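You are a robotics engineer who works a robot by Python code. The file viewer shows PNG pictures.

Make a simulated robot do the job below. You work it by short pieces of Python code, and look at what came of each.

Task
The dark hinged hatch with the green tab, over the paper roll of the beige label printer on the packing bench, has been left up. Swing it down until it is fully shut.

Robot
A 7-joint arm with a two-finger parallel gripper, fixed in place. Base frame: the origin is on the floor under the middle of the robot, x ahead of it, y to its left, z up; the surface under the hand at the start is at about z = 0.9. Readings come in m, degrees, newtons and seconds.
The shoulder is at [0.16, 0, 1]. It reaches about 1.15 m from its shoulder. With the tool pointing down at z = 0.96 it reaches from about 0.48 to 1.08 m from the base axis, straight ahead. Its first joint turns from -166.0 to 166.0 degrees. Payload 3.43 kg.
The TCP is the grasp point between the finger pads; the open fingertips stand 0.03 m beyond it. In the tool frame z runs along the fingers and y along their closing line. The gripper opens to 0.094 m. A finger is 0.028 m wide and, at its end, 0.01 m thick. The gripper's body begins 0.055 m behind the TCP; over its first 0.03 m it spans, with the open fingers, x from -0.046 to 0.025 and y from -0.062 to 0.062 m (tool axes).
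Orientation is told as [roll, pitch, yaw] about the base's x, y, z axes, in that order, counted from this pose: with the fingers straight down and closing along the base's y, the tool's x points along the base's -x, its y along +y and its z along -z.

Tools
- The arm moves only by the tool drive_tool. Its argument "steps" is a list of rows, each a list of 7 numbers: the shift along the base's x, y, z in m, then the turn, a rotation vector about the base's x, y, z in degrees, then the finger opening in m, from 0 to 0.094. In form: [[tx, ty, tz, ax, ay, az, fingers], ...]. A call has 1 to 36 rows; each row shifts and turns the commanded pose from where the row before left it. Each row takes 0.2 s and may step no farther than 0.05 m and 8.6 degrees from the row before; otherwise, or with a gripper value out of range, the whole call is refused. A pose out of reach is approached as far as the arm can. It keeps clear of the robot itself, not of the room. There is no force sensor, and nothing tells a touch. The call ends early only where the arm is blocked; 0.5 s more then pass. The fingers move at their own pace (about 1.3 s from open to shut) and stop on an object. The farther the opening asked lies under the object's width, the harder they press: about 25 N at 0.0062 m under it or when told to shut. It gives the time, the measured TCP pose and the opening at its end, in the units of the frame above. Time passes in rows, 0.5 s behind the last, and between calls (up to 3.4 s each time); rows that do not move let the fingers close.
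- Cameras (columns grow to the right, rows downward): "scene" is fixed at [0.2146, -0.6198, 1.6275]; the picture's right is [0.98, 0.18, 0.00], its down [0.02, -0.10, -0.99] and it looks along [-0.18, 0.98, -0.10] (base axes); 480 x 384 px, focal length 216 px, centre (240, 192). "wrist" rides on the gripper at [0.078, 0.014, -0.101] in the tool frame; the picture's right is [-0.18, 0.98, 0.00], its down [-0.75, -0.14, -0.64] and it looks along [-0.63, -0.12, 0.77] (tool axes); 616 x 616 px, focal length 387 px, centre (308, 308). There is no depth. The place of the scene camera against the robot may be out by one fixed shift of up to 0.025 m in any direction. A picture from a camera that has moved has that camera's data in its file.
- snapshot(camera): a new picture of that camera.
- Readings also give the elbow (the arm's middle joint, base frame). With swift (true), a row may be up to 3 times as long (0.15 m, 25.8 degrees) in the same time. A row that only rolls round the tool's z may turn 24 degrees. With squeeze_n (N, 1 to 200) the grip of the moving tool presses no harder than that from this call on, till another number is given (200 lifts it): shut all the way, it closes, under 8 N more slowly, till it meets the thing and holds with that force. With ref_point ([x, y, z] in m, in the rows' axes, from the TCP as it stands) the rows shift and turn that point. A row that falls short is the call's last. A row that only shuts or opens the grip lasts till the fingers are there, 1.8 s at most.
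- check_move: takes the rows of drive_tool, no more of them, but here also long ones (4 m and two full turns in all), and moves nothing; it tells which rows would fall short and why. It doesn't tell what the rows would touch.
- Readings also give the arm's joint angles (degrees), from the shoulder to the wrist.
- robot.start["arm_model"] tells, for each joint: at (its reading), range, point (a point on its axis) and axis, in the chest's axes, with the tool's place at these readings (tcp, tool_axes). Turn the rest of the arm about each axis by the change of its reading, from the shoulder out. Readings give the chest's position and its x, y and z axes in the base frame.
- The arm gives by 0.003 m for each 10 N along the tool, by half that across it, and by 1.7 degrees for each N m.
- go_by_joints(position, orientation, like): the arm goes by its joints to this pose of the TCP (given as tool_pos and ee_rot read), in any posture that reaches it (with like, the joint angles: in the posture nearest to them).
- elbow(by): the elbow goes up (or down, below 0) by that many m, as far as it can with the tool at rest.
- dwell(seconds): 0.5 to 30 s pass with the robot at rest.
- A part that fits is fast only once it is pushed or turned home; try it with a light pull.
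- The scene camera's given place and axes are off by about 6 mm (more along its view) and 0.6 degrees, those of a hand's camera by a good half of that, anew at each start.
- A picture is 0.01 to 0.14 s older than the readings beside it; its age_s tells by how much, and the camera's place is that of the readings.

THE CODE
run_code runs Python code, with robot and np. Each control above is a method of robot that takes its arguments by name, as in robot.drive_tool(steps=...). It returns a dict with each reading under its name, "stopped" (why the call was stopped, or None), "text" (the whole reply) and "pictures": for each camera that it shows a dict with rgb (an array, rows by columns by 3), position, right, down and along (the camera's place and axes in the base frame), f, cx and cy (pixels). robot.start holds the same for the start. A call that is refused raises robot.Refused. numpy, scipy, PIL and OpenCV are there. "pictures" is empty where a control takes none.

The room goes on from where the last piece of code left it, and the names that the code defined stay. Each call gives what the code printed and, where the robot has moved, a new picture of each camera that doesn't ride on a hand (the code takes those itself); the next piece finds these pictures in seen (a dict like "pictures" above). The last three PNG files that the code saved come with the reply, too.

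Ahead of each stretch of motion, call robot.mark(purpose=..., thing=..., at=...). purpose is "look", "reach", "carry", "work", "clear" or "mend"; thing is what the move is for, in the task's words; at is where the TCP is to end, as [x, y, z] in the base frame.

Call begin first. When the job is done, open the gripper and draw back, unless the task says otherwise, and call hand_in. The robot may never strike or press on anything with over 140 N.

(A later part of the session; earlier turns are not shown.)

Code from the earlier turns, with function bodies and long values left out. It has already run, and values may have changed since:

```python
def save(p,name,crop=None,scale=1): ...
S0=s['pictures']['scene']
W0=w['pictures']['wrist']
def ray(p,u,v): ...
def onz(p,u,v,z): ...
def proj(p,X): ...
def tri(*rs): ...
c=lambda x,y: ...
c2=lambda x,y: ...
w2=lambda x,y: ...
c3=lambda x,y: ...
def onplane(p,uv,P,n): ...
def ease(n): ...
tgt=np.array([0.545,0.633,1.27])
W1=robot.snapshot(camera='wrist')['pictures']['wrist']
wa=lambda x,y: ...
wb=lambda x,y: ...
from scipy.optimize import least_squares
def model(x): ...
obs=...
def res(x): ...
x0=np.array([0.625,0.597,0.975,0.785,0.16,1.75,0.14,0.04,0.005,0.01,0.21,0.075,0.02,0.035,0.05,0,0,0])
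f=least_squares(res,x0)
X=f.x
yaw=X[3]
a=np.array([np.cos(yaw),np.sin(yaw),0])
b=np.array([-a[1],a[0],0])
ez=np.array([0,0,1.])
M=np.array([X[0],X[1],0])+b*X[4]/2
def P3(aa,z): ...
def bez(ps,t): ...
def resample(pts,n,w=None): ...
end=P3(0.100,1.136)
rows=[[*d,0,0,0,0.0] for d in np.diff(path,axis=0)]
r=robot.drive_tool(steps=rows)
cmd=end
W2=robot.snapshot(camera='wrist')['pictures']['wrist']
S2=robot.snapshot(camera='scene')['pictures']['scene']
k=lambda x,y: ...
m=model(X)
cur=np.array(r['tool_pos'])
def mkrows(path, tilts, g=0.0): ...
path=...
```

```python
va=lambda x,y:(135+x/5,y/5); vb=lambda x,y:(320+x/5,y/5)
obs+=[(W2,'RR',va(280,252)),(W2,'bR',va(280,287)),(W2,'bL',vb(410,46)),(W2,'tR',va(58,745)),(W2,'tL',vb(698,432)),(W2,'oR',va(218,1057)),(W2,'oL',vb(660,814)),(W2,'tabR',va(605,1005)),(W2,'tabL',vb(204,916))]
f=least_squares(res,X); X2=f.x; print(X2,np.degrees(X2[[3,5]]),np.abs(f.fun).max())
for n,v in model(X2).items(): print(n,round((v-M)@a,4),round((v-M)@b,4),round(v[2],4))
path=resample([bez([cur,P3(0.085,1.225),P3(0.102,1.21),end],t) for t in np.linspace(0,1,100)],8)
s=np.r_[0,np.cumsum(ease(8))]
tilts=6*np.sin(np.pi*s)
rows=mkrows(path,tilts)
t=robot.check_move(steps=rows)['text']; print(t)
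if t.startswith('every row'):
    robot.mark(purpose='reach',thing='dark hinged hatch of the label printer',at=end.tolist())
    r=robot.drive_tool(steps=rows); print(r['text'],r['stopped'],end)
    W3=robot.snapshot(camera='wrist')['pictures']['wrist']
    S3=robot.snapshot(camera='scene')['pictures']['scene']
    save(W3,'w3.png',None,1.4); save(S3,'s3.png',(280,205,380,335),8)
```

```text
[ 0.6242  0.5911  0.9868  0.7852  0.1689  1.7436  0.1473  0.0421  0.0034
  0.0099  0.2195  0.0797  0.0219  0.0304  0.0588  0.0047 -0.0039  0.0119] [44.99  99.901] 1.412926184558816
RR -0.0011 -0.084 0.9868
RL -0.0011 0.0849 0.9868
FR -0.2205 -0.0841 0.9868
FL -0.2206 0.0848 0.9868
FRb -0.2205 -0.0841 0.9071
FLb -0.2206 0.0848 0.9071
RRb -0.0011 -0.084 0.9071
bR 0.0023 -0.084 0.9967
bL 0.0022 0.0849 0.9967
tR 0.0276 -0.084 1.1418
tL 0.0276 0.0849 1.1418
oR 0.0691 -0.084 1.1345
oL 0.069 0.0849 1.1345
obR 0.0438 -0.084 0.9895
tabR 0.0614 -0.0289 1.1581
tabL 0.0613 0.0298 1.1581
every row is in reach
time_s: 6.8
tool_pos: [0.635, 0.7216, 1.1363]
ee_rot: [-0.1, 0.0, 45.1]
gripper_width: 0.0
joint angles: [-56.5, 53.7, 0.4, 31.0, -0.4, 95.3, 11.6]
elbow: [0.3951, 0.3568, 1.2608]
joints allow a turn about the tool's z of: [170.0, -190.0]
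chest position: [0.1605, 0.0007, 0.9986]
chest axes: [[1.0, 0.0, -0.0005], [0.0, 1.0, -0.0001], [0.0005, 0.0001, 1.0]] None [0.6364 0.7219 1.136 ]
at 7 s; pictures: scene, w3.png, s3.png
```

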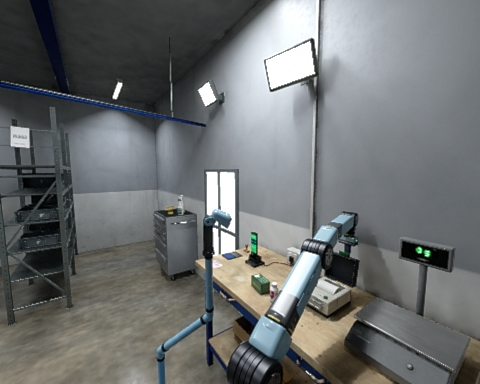

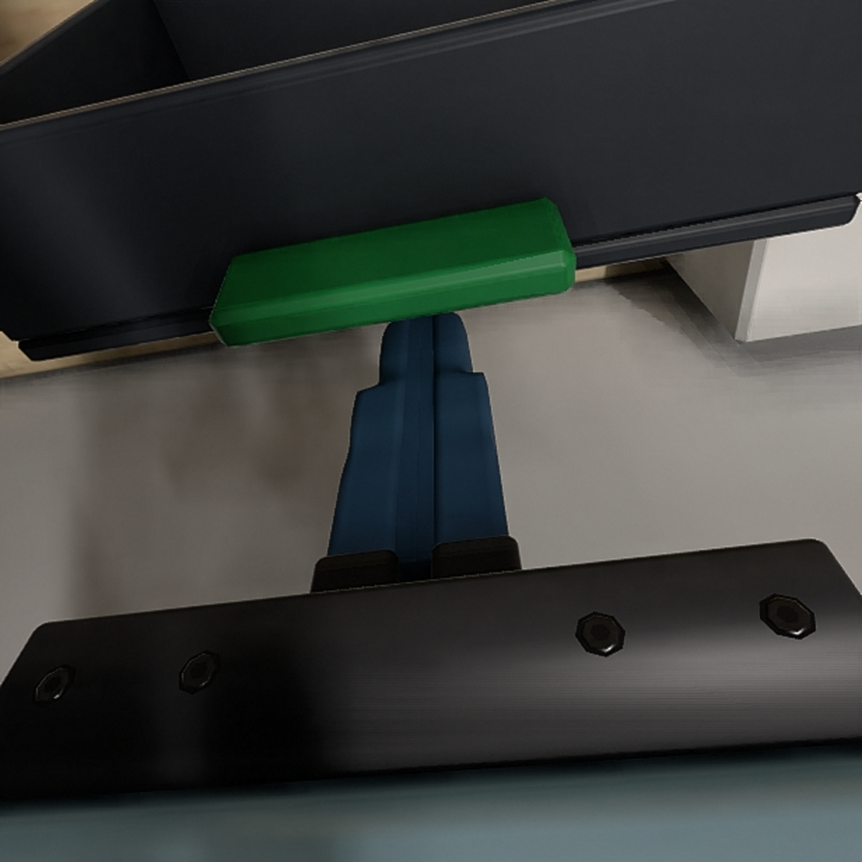

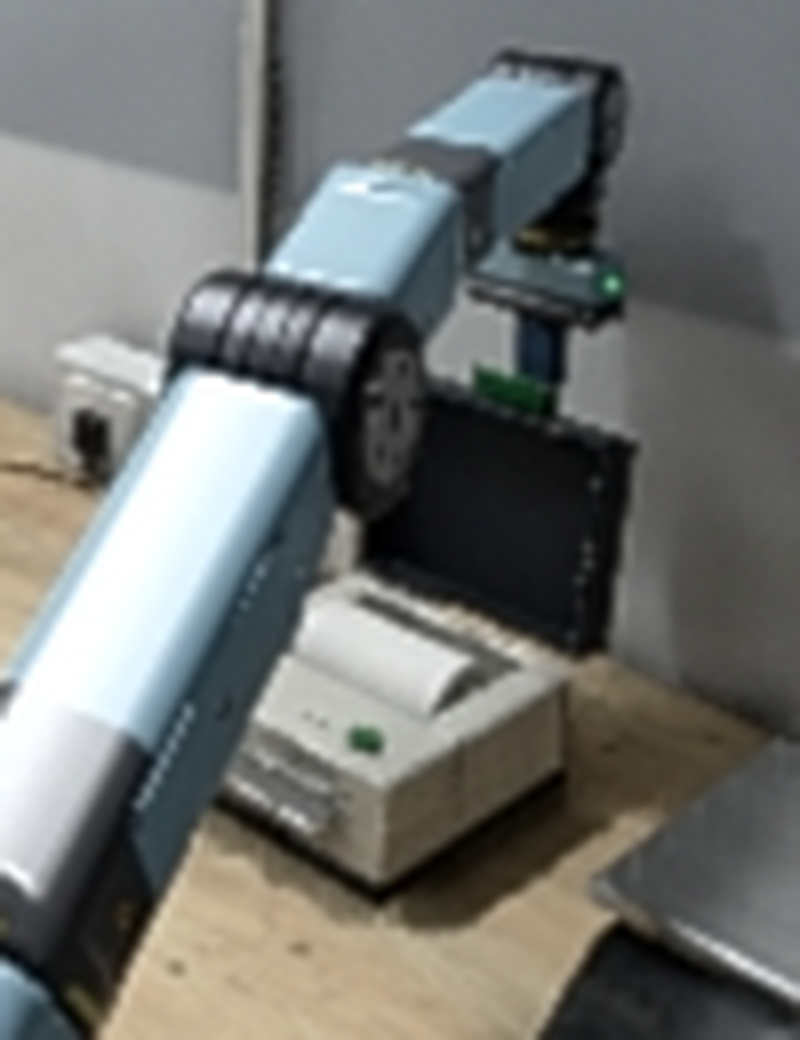

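```python
Ha,Hz=0.005,0.991
def arc(th,u=0.125,n=0.038):
    t=np.radians(th)
    return P3(Ha-u*np.cos(t)+n*np.sin(t)+0.013, Hz+u*np.sin(t)+n*np.cos(t)+0.03)
cur=np.array(r['tool_pos'])
pts=[cur]+[arc(t) for t in np.linspace(98,0,99)]
path=resample(pts,22)
print([(round(float((p-M)@a),3),round(float(p[2]),3)) for p in path])
rows=mkrows(path,np.zeros(len(path)))
t=robot.check_move(steps=rows)['text']; print(t)
if t.startswith('every row'):
    robot.mark(purpose='work',thing='dark hinged hatch of the label printer',at=path[-1].tolist())
    r=robot.drive_tool(steps=rows); print(r['text'],r['stopped'],path[-1]); cmd=path[-1]
    W4=robot.snapshot(camera='wrist')['pictures']['wrist']
    S4=robot.snapshot(camera='scene')['pictures']['scene']
    save(W4,'w4.png',None,1.4); save(S4,'s4.png',(280,225,380,335),9)
```

```text
[(0.099, 1.136), (0.098, 1.136), (0.094, 1.137), (0.088, 1.138), (0.079, 1.139), (0.069, 1.141), (0.057, 1.146), (0.043, 1.149), (0.028, 1.151), (0.011, 1.151), (-0.006, 1.149), (-0.023, 1.145), (-0.04, 1.138), (-0.055, 1.13), (-0.068, 1.119), (-0.079, 1.108), (-0.088, 1.097), (-0.095, 1.087), (-0.1, 1.077), (-0.103, 1.07), (-0.105, 1.064), (-0.107, 1.06), (-0.107, 1.059)]
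every row is in reach
time_s: 11.4
tool_pos: [0.491, 0.5743, 1.0593]
ee_rot: [-0.1, 0.0, 45.1]
gripper_width: 0.0
joint angles: [-60.6, 25.3, -0.7, 92.2, 0.3, 62.5, 14.7]
elbow: [0.2819, 0.2196, 1.435]
joints allow a turn about the tool's z of: [200.0, -240.0]
chest position: [0.1604, 0.0006, 0.9987]
chest axes: [[1.0, 0.0, -0.0004], [0.0, 1.0, 0.0], [0.0004, 0.0, 1.0]] None [0.4899 0.5756 1.059 ]
at 11 s; pictures: scene, w4.png, s4.png
```

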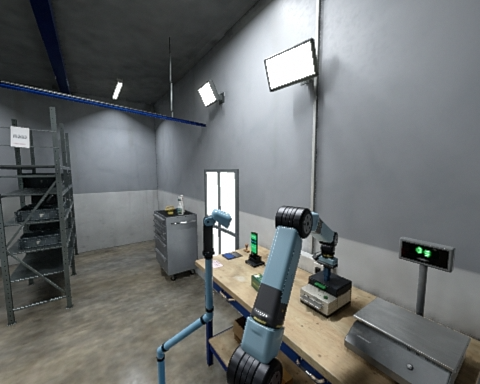

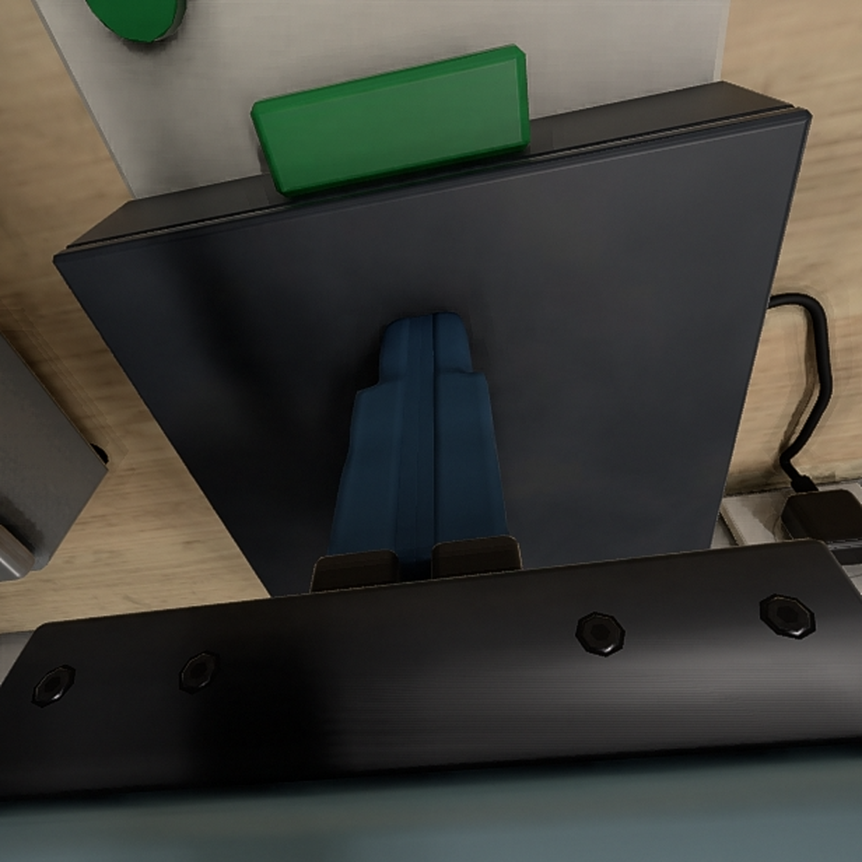

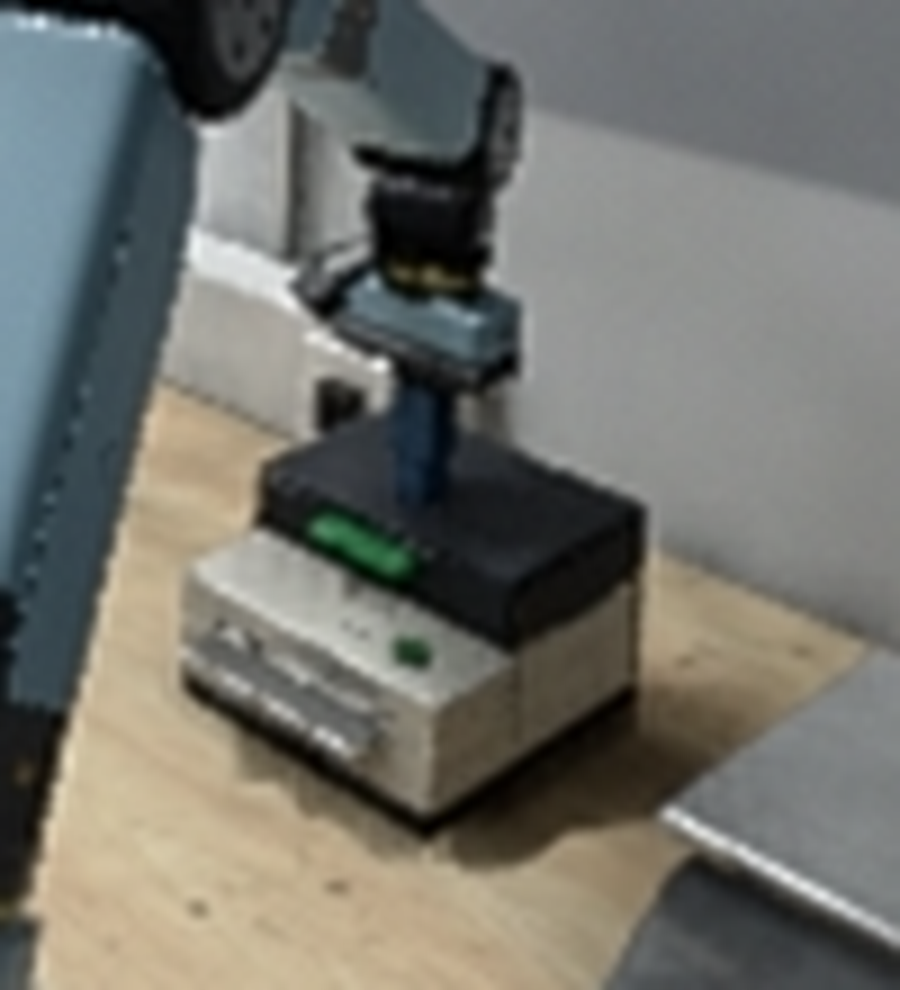

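```python
for z in (1.026,1.029,1.032):
    p,q=onz(W4,*k(52,257),z),onz(W4,*k(813,112),z); print(z,np.linalg.norm(p-q),(p-M)@a,(q-M)@a,(p-M)@b,(q-M)@b)
for z in (0.984,0.987,0.990):
    p,q=onz(W4,*k(133,199),z),onz(W4,*k(722,80),z); print(z,np.linalg.norm(p-q),(p-M)@a,(q-M)@a,(p-M)@b,(q-M)@b)
robot.mark(purpose='work',thing='dark hinged hatch of the label printer',at=(cmd-ez*0.004).tolist())
r=robot.drive_tool(steps=[[0,0,-0.002,0,0,0,0]]*2); cmd=cmd-ez*0.004; print(r['text'],r['stopped'],cmd)
W5=robot.snapshot(camera='wrist')['pictures']['wrist']
S5=robot.snapshot(camera='scene')['pictures']['scene']
save(W5,'w5.png',None,1.4); save(S5,'s5.png',(280,225,380,335),9)
```

```text
1.026 0.18040849645702606 -0.14809187556533723 -0.14720105898448035 -0.09044224989603415 0.08996404722162205
1.029 0.1763391318752887 -0.1488977257744825 -0.14802700280071268 -0.08810096337132454 0.08823601877375305
1.032 0.17226976729355112 -0.14970357598362782 -0.14885294661694498 -0.0857596768466147 0.08650799032588402
0.984 0.1747045566652921 -0.1488989349478707 -0.14829986976150977 -0.0870155800317802 0.08768794952763868
0.987 0.17170962140817272 -0.14949754580312064 -0.14890875030566875 -0.08529494518495939 0.08641366672486936
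0.99 0.16871468615105345 -0.15009615665837048 -0.1495176308498276 -0.08357431033813867 0.08513938392210008
time_s: 12.0
tool_pos: [0.491, 0.5742, 1.0593]
ee_rot: [-0.1, -0.1, 45.1]
gripper_width: 0.0
joint angles: [-60.6, 25.3, -0.7, 92.2, 0.3, 62.4, 14.7]
elbow: [0.2819, 0.2196, 1.435]
joints allow a turn about the tool's z of: [210.0, -240.0]
chest position: [0.1603, 0.0005, 0.9987]
chest axes: [[1.0, 0.0, -0.0003], [0.0, 1.0, 0.0001], [0.0003, -0.0001, 1.0]] None [0.4899 0.5756 1.055 ]
at 12 s; pictures: scene, w5.png, s5.png
```

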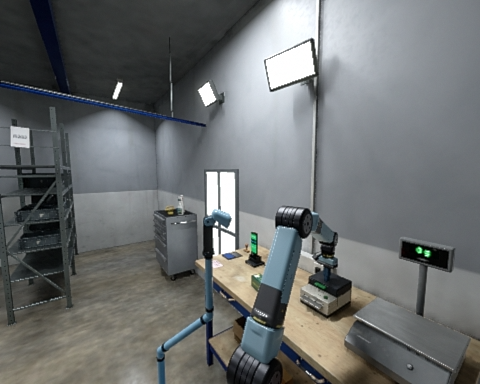

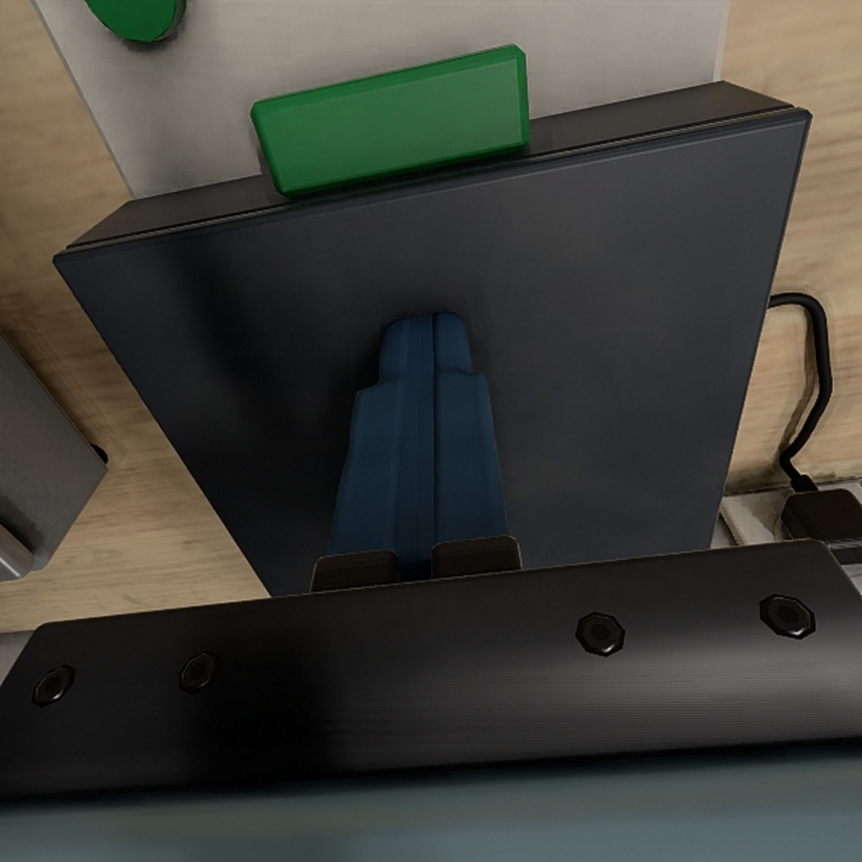

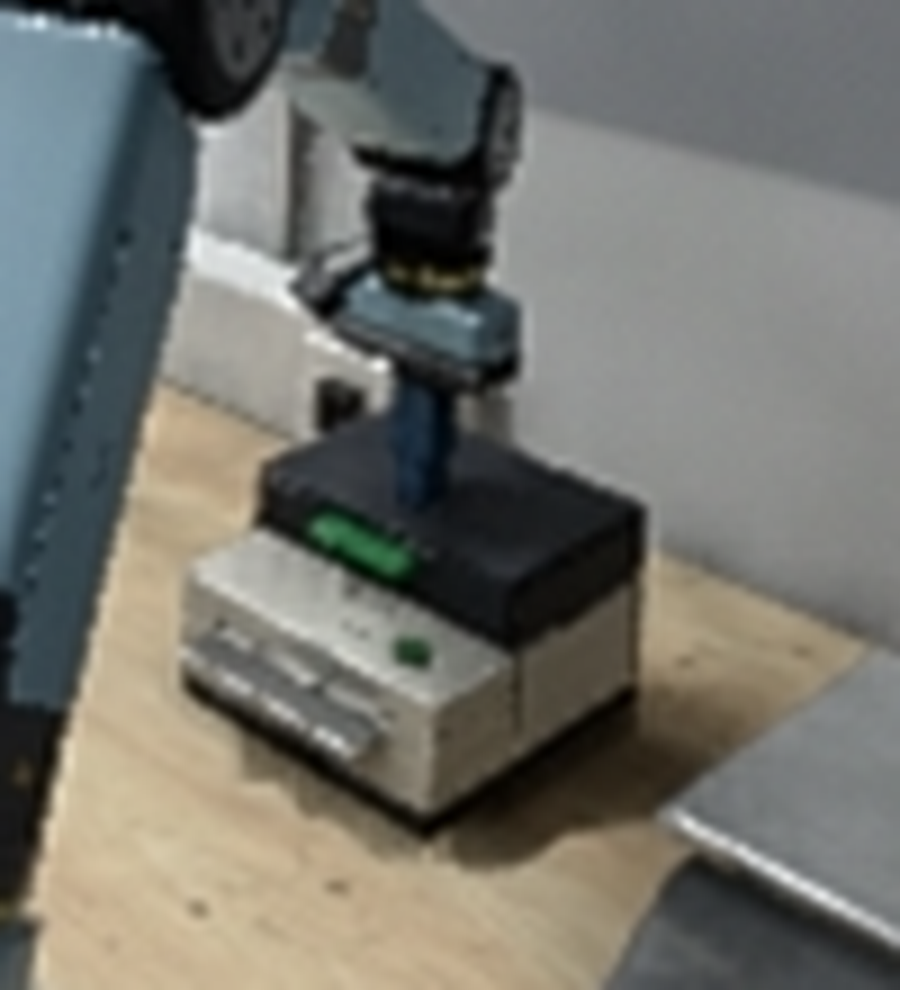

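```python
from scipy.ndimage import map_coordinates
def edge(p,q0,q1,hw=5,n=40):
    g=p['rgb'].astype(float).mean(2); q0=np.array(q0);q1=np.array(q1)
    d=(q1-q0)/np.linalg.norm(q1-q0); nn=np.array([-d[1],d[0]]); out=[]
    s=np.arange(-hw,hw+.01,.25)
    for t in np.linspace(0.05,0.95,n):
        c0=q0+(q1-q0)*t; P_=c0[None]+s[:,None]*nn
        v=map_coordinates(g,[P_[:,1]-.5,P_[:,0]-.5],order=1); gr=np.abs(np.gradient(v)); i=gr.argmax()
        sl=slice(max(i-4,0),i+5); out.append(c0+nn*(gr[sl]@s[sl])/gr[sl].sum())
    out=np.array(out); keep=np.ones(len(out),bool)
    for _ in range(4):
        mu=out[keep].mean(0); V=np.linalg.svd(out[keep]-mu)[2]; e=(out-mu)@V[1]; keep=np.abs(e)<max(2*e[keep].std(),0.1)
    r1=ray(p,*(mu+50*V[0]))[1]; r2=ray(p,*(mu-50*V[0]))[1]; N=np.cross(r1,r2)
    return N/np.linalg.norm(N), e[keep].std()
def slope(N1,N2):
    d=np.cross(N1,N2); d/=np.linalg.norm(d); d*=-np.sign(d@a); return np.degrees(np.arcsin(d[2])), np.degrees(np.arctan2(-d[1],-d[0]))
for W in (W4,W5):
    l1=edge(W,k(56,265),k(270,592)); l2=edge(W,k(810,122),k(725,490))
    d1=edge(W,k(38,5),k(130,194)); d2=edge(W,k(731,3),k(723,76))
    print('lid',slope(l1[0],l2[0]),l1[1],l2[1],'deck',slope(d1[0],d2[0]),d1[1],d2[1])
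e1=edge(W1,(286/1.6,5/1.6),(350/1.6,208/1.6),hw=3); e2=edge(W1,(639/1.6,5/1.6),(642/1.6,110/1.6),hw=3); print('body in W1',slope(e1[0],e2[0]),e1[1],e2[1])
save(W5,'w5a.png',(20,100,140,210),7); save(W5,'w5b.png',(480,10,600,120),7)
```

```text
lid (np.float64(-0.00624097746010265), np.float64(44.83118739649181)) 0.0647013913059533 0.08973444116789438 deck (np.float64(-0.05340288023457491), np.float64(44.84242393607671)) 0.06888200736182343 0.13931931853653867
lid (np.float64(-0.007876957807645319), np.float64(44.81096860901909)) 0.08428791254647644 0.1382779141932344 deck (np.float64(-0.13911760775159748), np.float64(44.88468240292696)) 0.056004793426491305 0.13978472547965995
body in W1 (np.float64(-0.015352860663718495), np.float64(44.91753309554374)) 0.10737689498469156 0.16434373422087542
at 12 s; pictures: w5a.png, w5b.png
```

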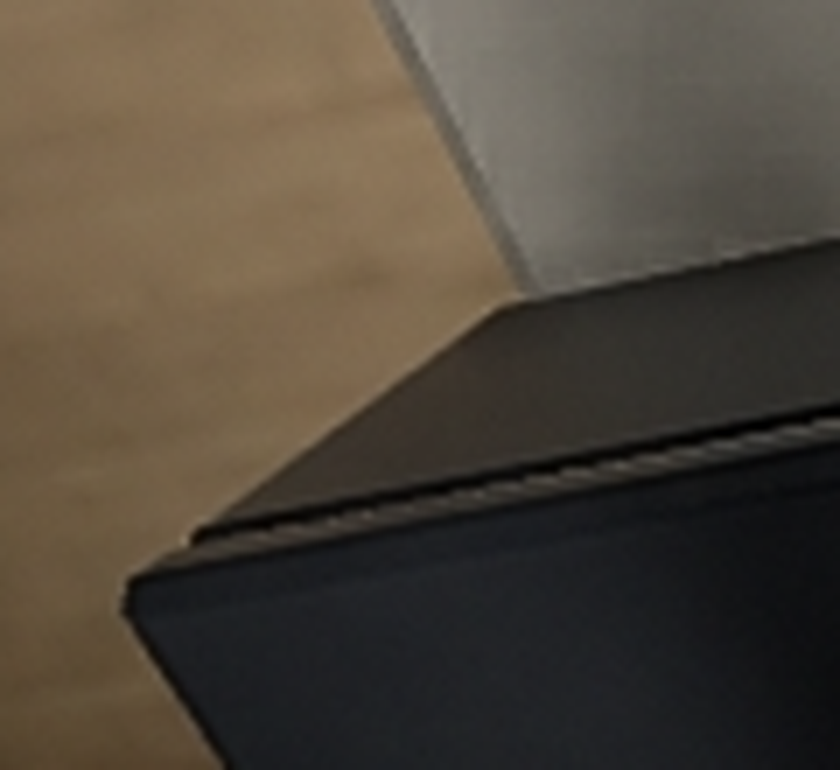

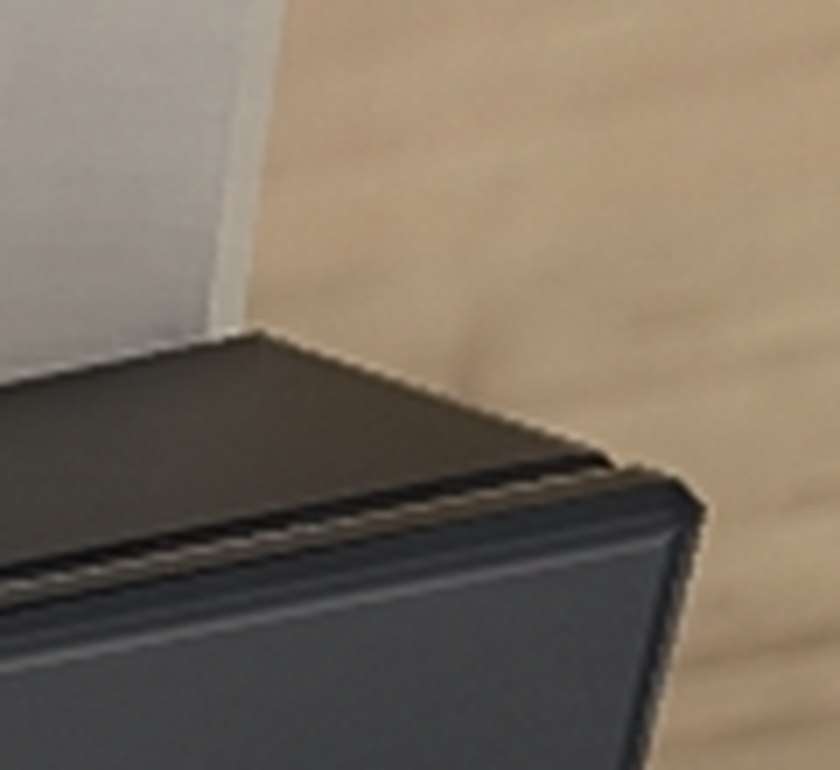

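```python
end=cmd+ez*0.17-a*0.04
path=resample([bez([cmd,cmd+ez*0.09,end],t) for t in np.linspace(0,1,60)],9)
g=[0,0]+[0.094]*7
rows=[[*d,0,0,0,gg] for d,gg in zip(np.diff(path,axis=0),g)]
t=robot.check_move(steps=rows)['text']; print(t)
if t.startswith('every row'):
    robot.mark(purpose='clear',thing='dark hinged hatch of the label printer',at=end.tolist())
    r=robot.drive_tool(steps=rows); print(r['text'],r['stopped'])
    W6=robot.snapshot(camera='wrist')['pictures']['wrist']
    S6=robot.snapshot(camera='scene')['pictures']['scene']
    save(W6,'w6.png',None,1.4); save(S6,'s6.png',(280,225,380,335),9)
    m=model(X2); pp=lambda aa,bb,z:proj(W6,P3(aa,z)+b*bb)
    print([pp(aa,bb,1.033)*1.4 for aa in (-0.149,-0.002) for bb in (-0.085,0.085)])
```

```text
every row is in reach
time_s: 14.2
tool_pos: [0.4645, 0.5447, 1.2266]
ee_rot: [0.0, -0.1, 45.1]
gripper_width: 0.0936
joint angles: [-60.4, 16.3, 0.7, 83.6, -0.2, 80.0, 15.9]
elbow: [0.2516, 0.1599, 1.4655]
joints allow a turn about the tool's z of: [160.0, -200.0]
chest position: [0.1605, 0.0007, 0.9986]
chest axes: [[1.0, 0.0, -0.0005], [0.0, 1.0, -0.0001], [0.0005, 0.0001, 1.0]] None
[array([272.1122, 206.2152]), array([604.5464, 141.1093]), array([349.5602, 421.7001]), array([599.4663, 385.3436])]
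at 14 s; pictures: scene, w6.png, s6.png
```

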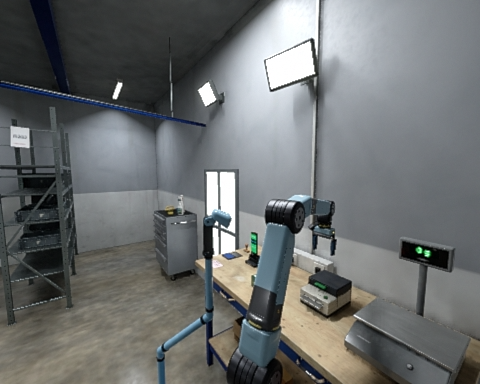

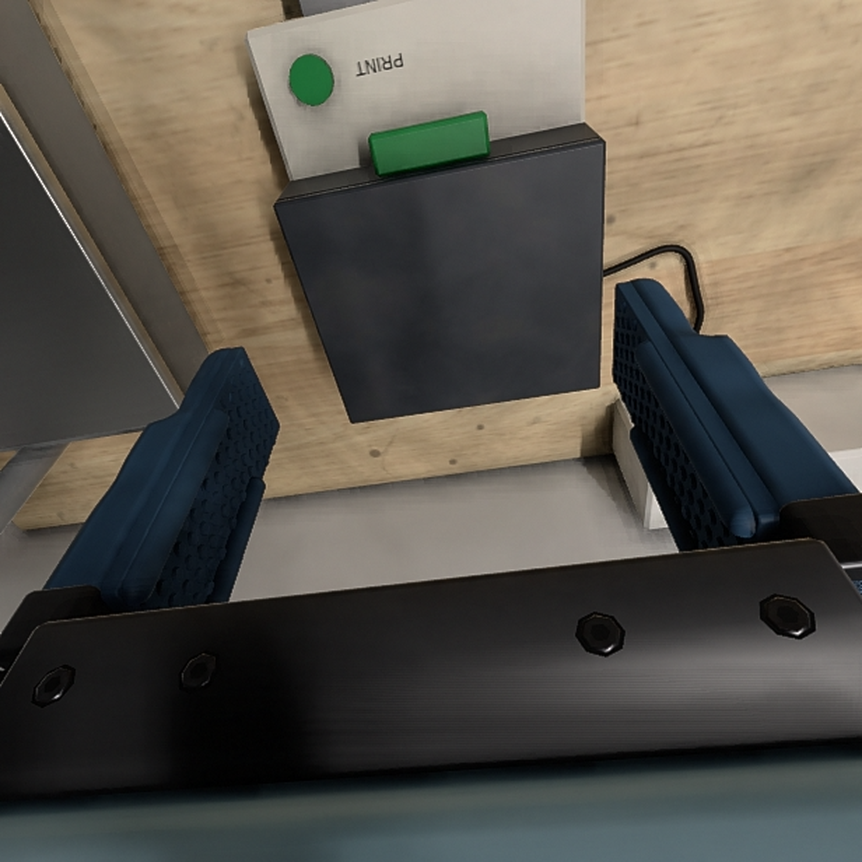

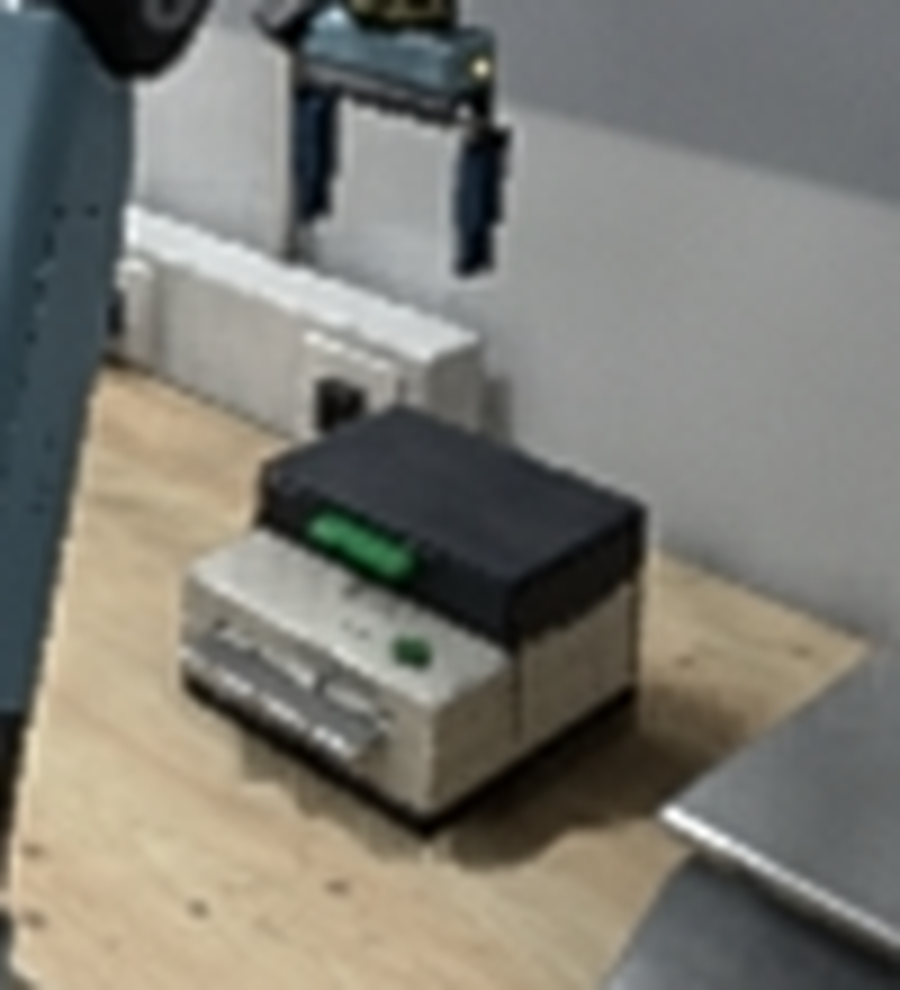

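```python
l1=edge(W6,k(277,212),k(350,420),hw=3); l2=edge(W6,k(605,146),k(599,384),hw=3); print(slope(l1[0],l2[0]),l1[1],l2[1])
for n,q in dict(FR=(246,32)).items(): print(onz(W6,*k(*q),0.987),m['FR'])
```

```text
(np.float64(0.1394367251591316), np.float64(44.87362189034419)) 0.12220060430364552 0.16740830299616885
[0.468  0.4375 0.987 ] [0.469  0.4359 0.9868]
at 14 s; pictures: none, as the robot has not moved
```

Request:
hand_in()

```text
Handed in.
```

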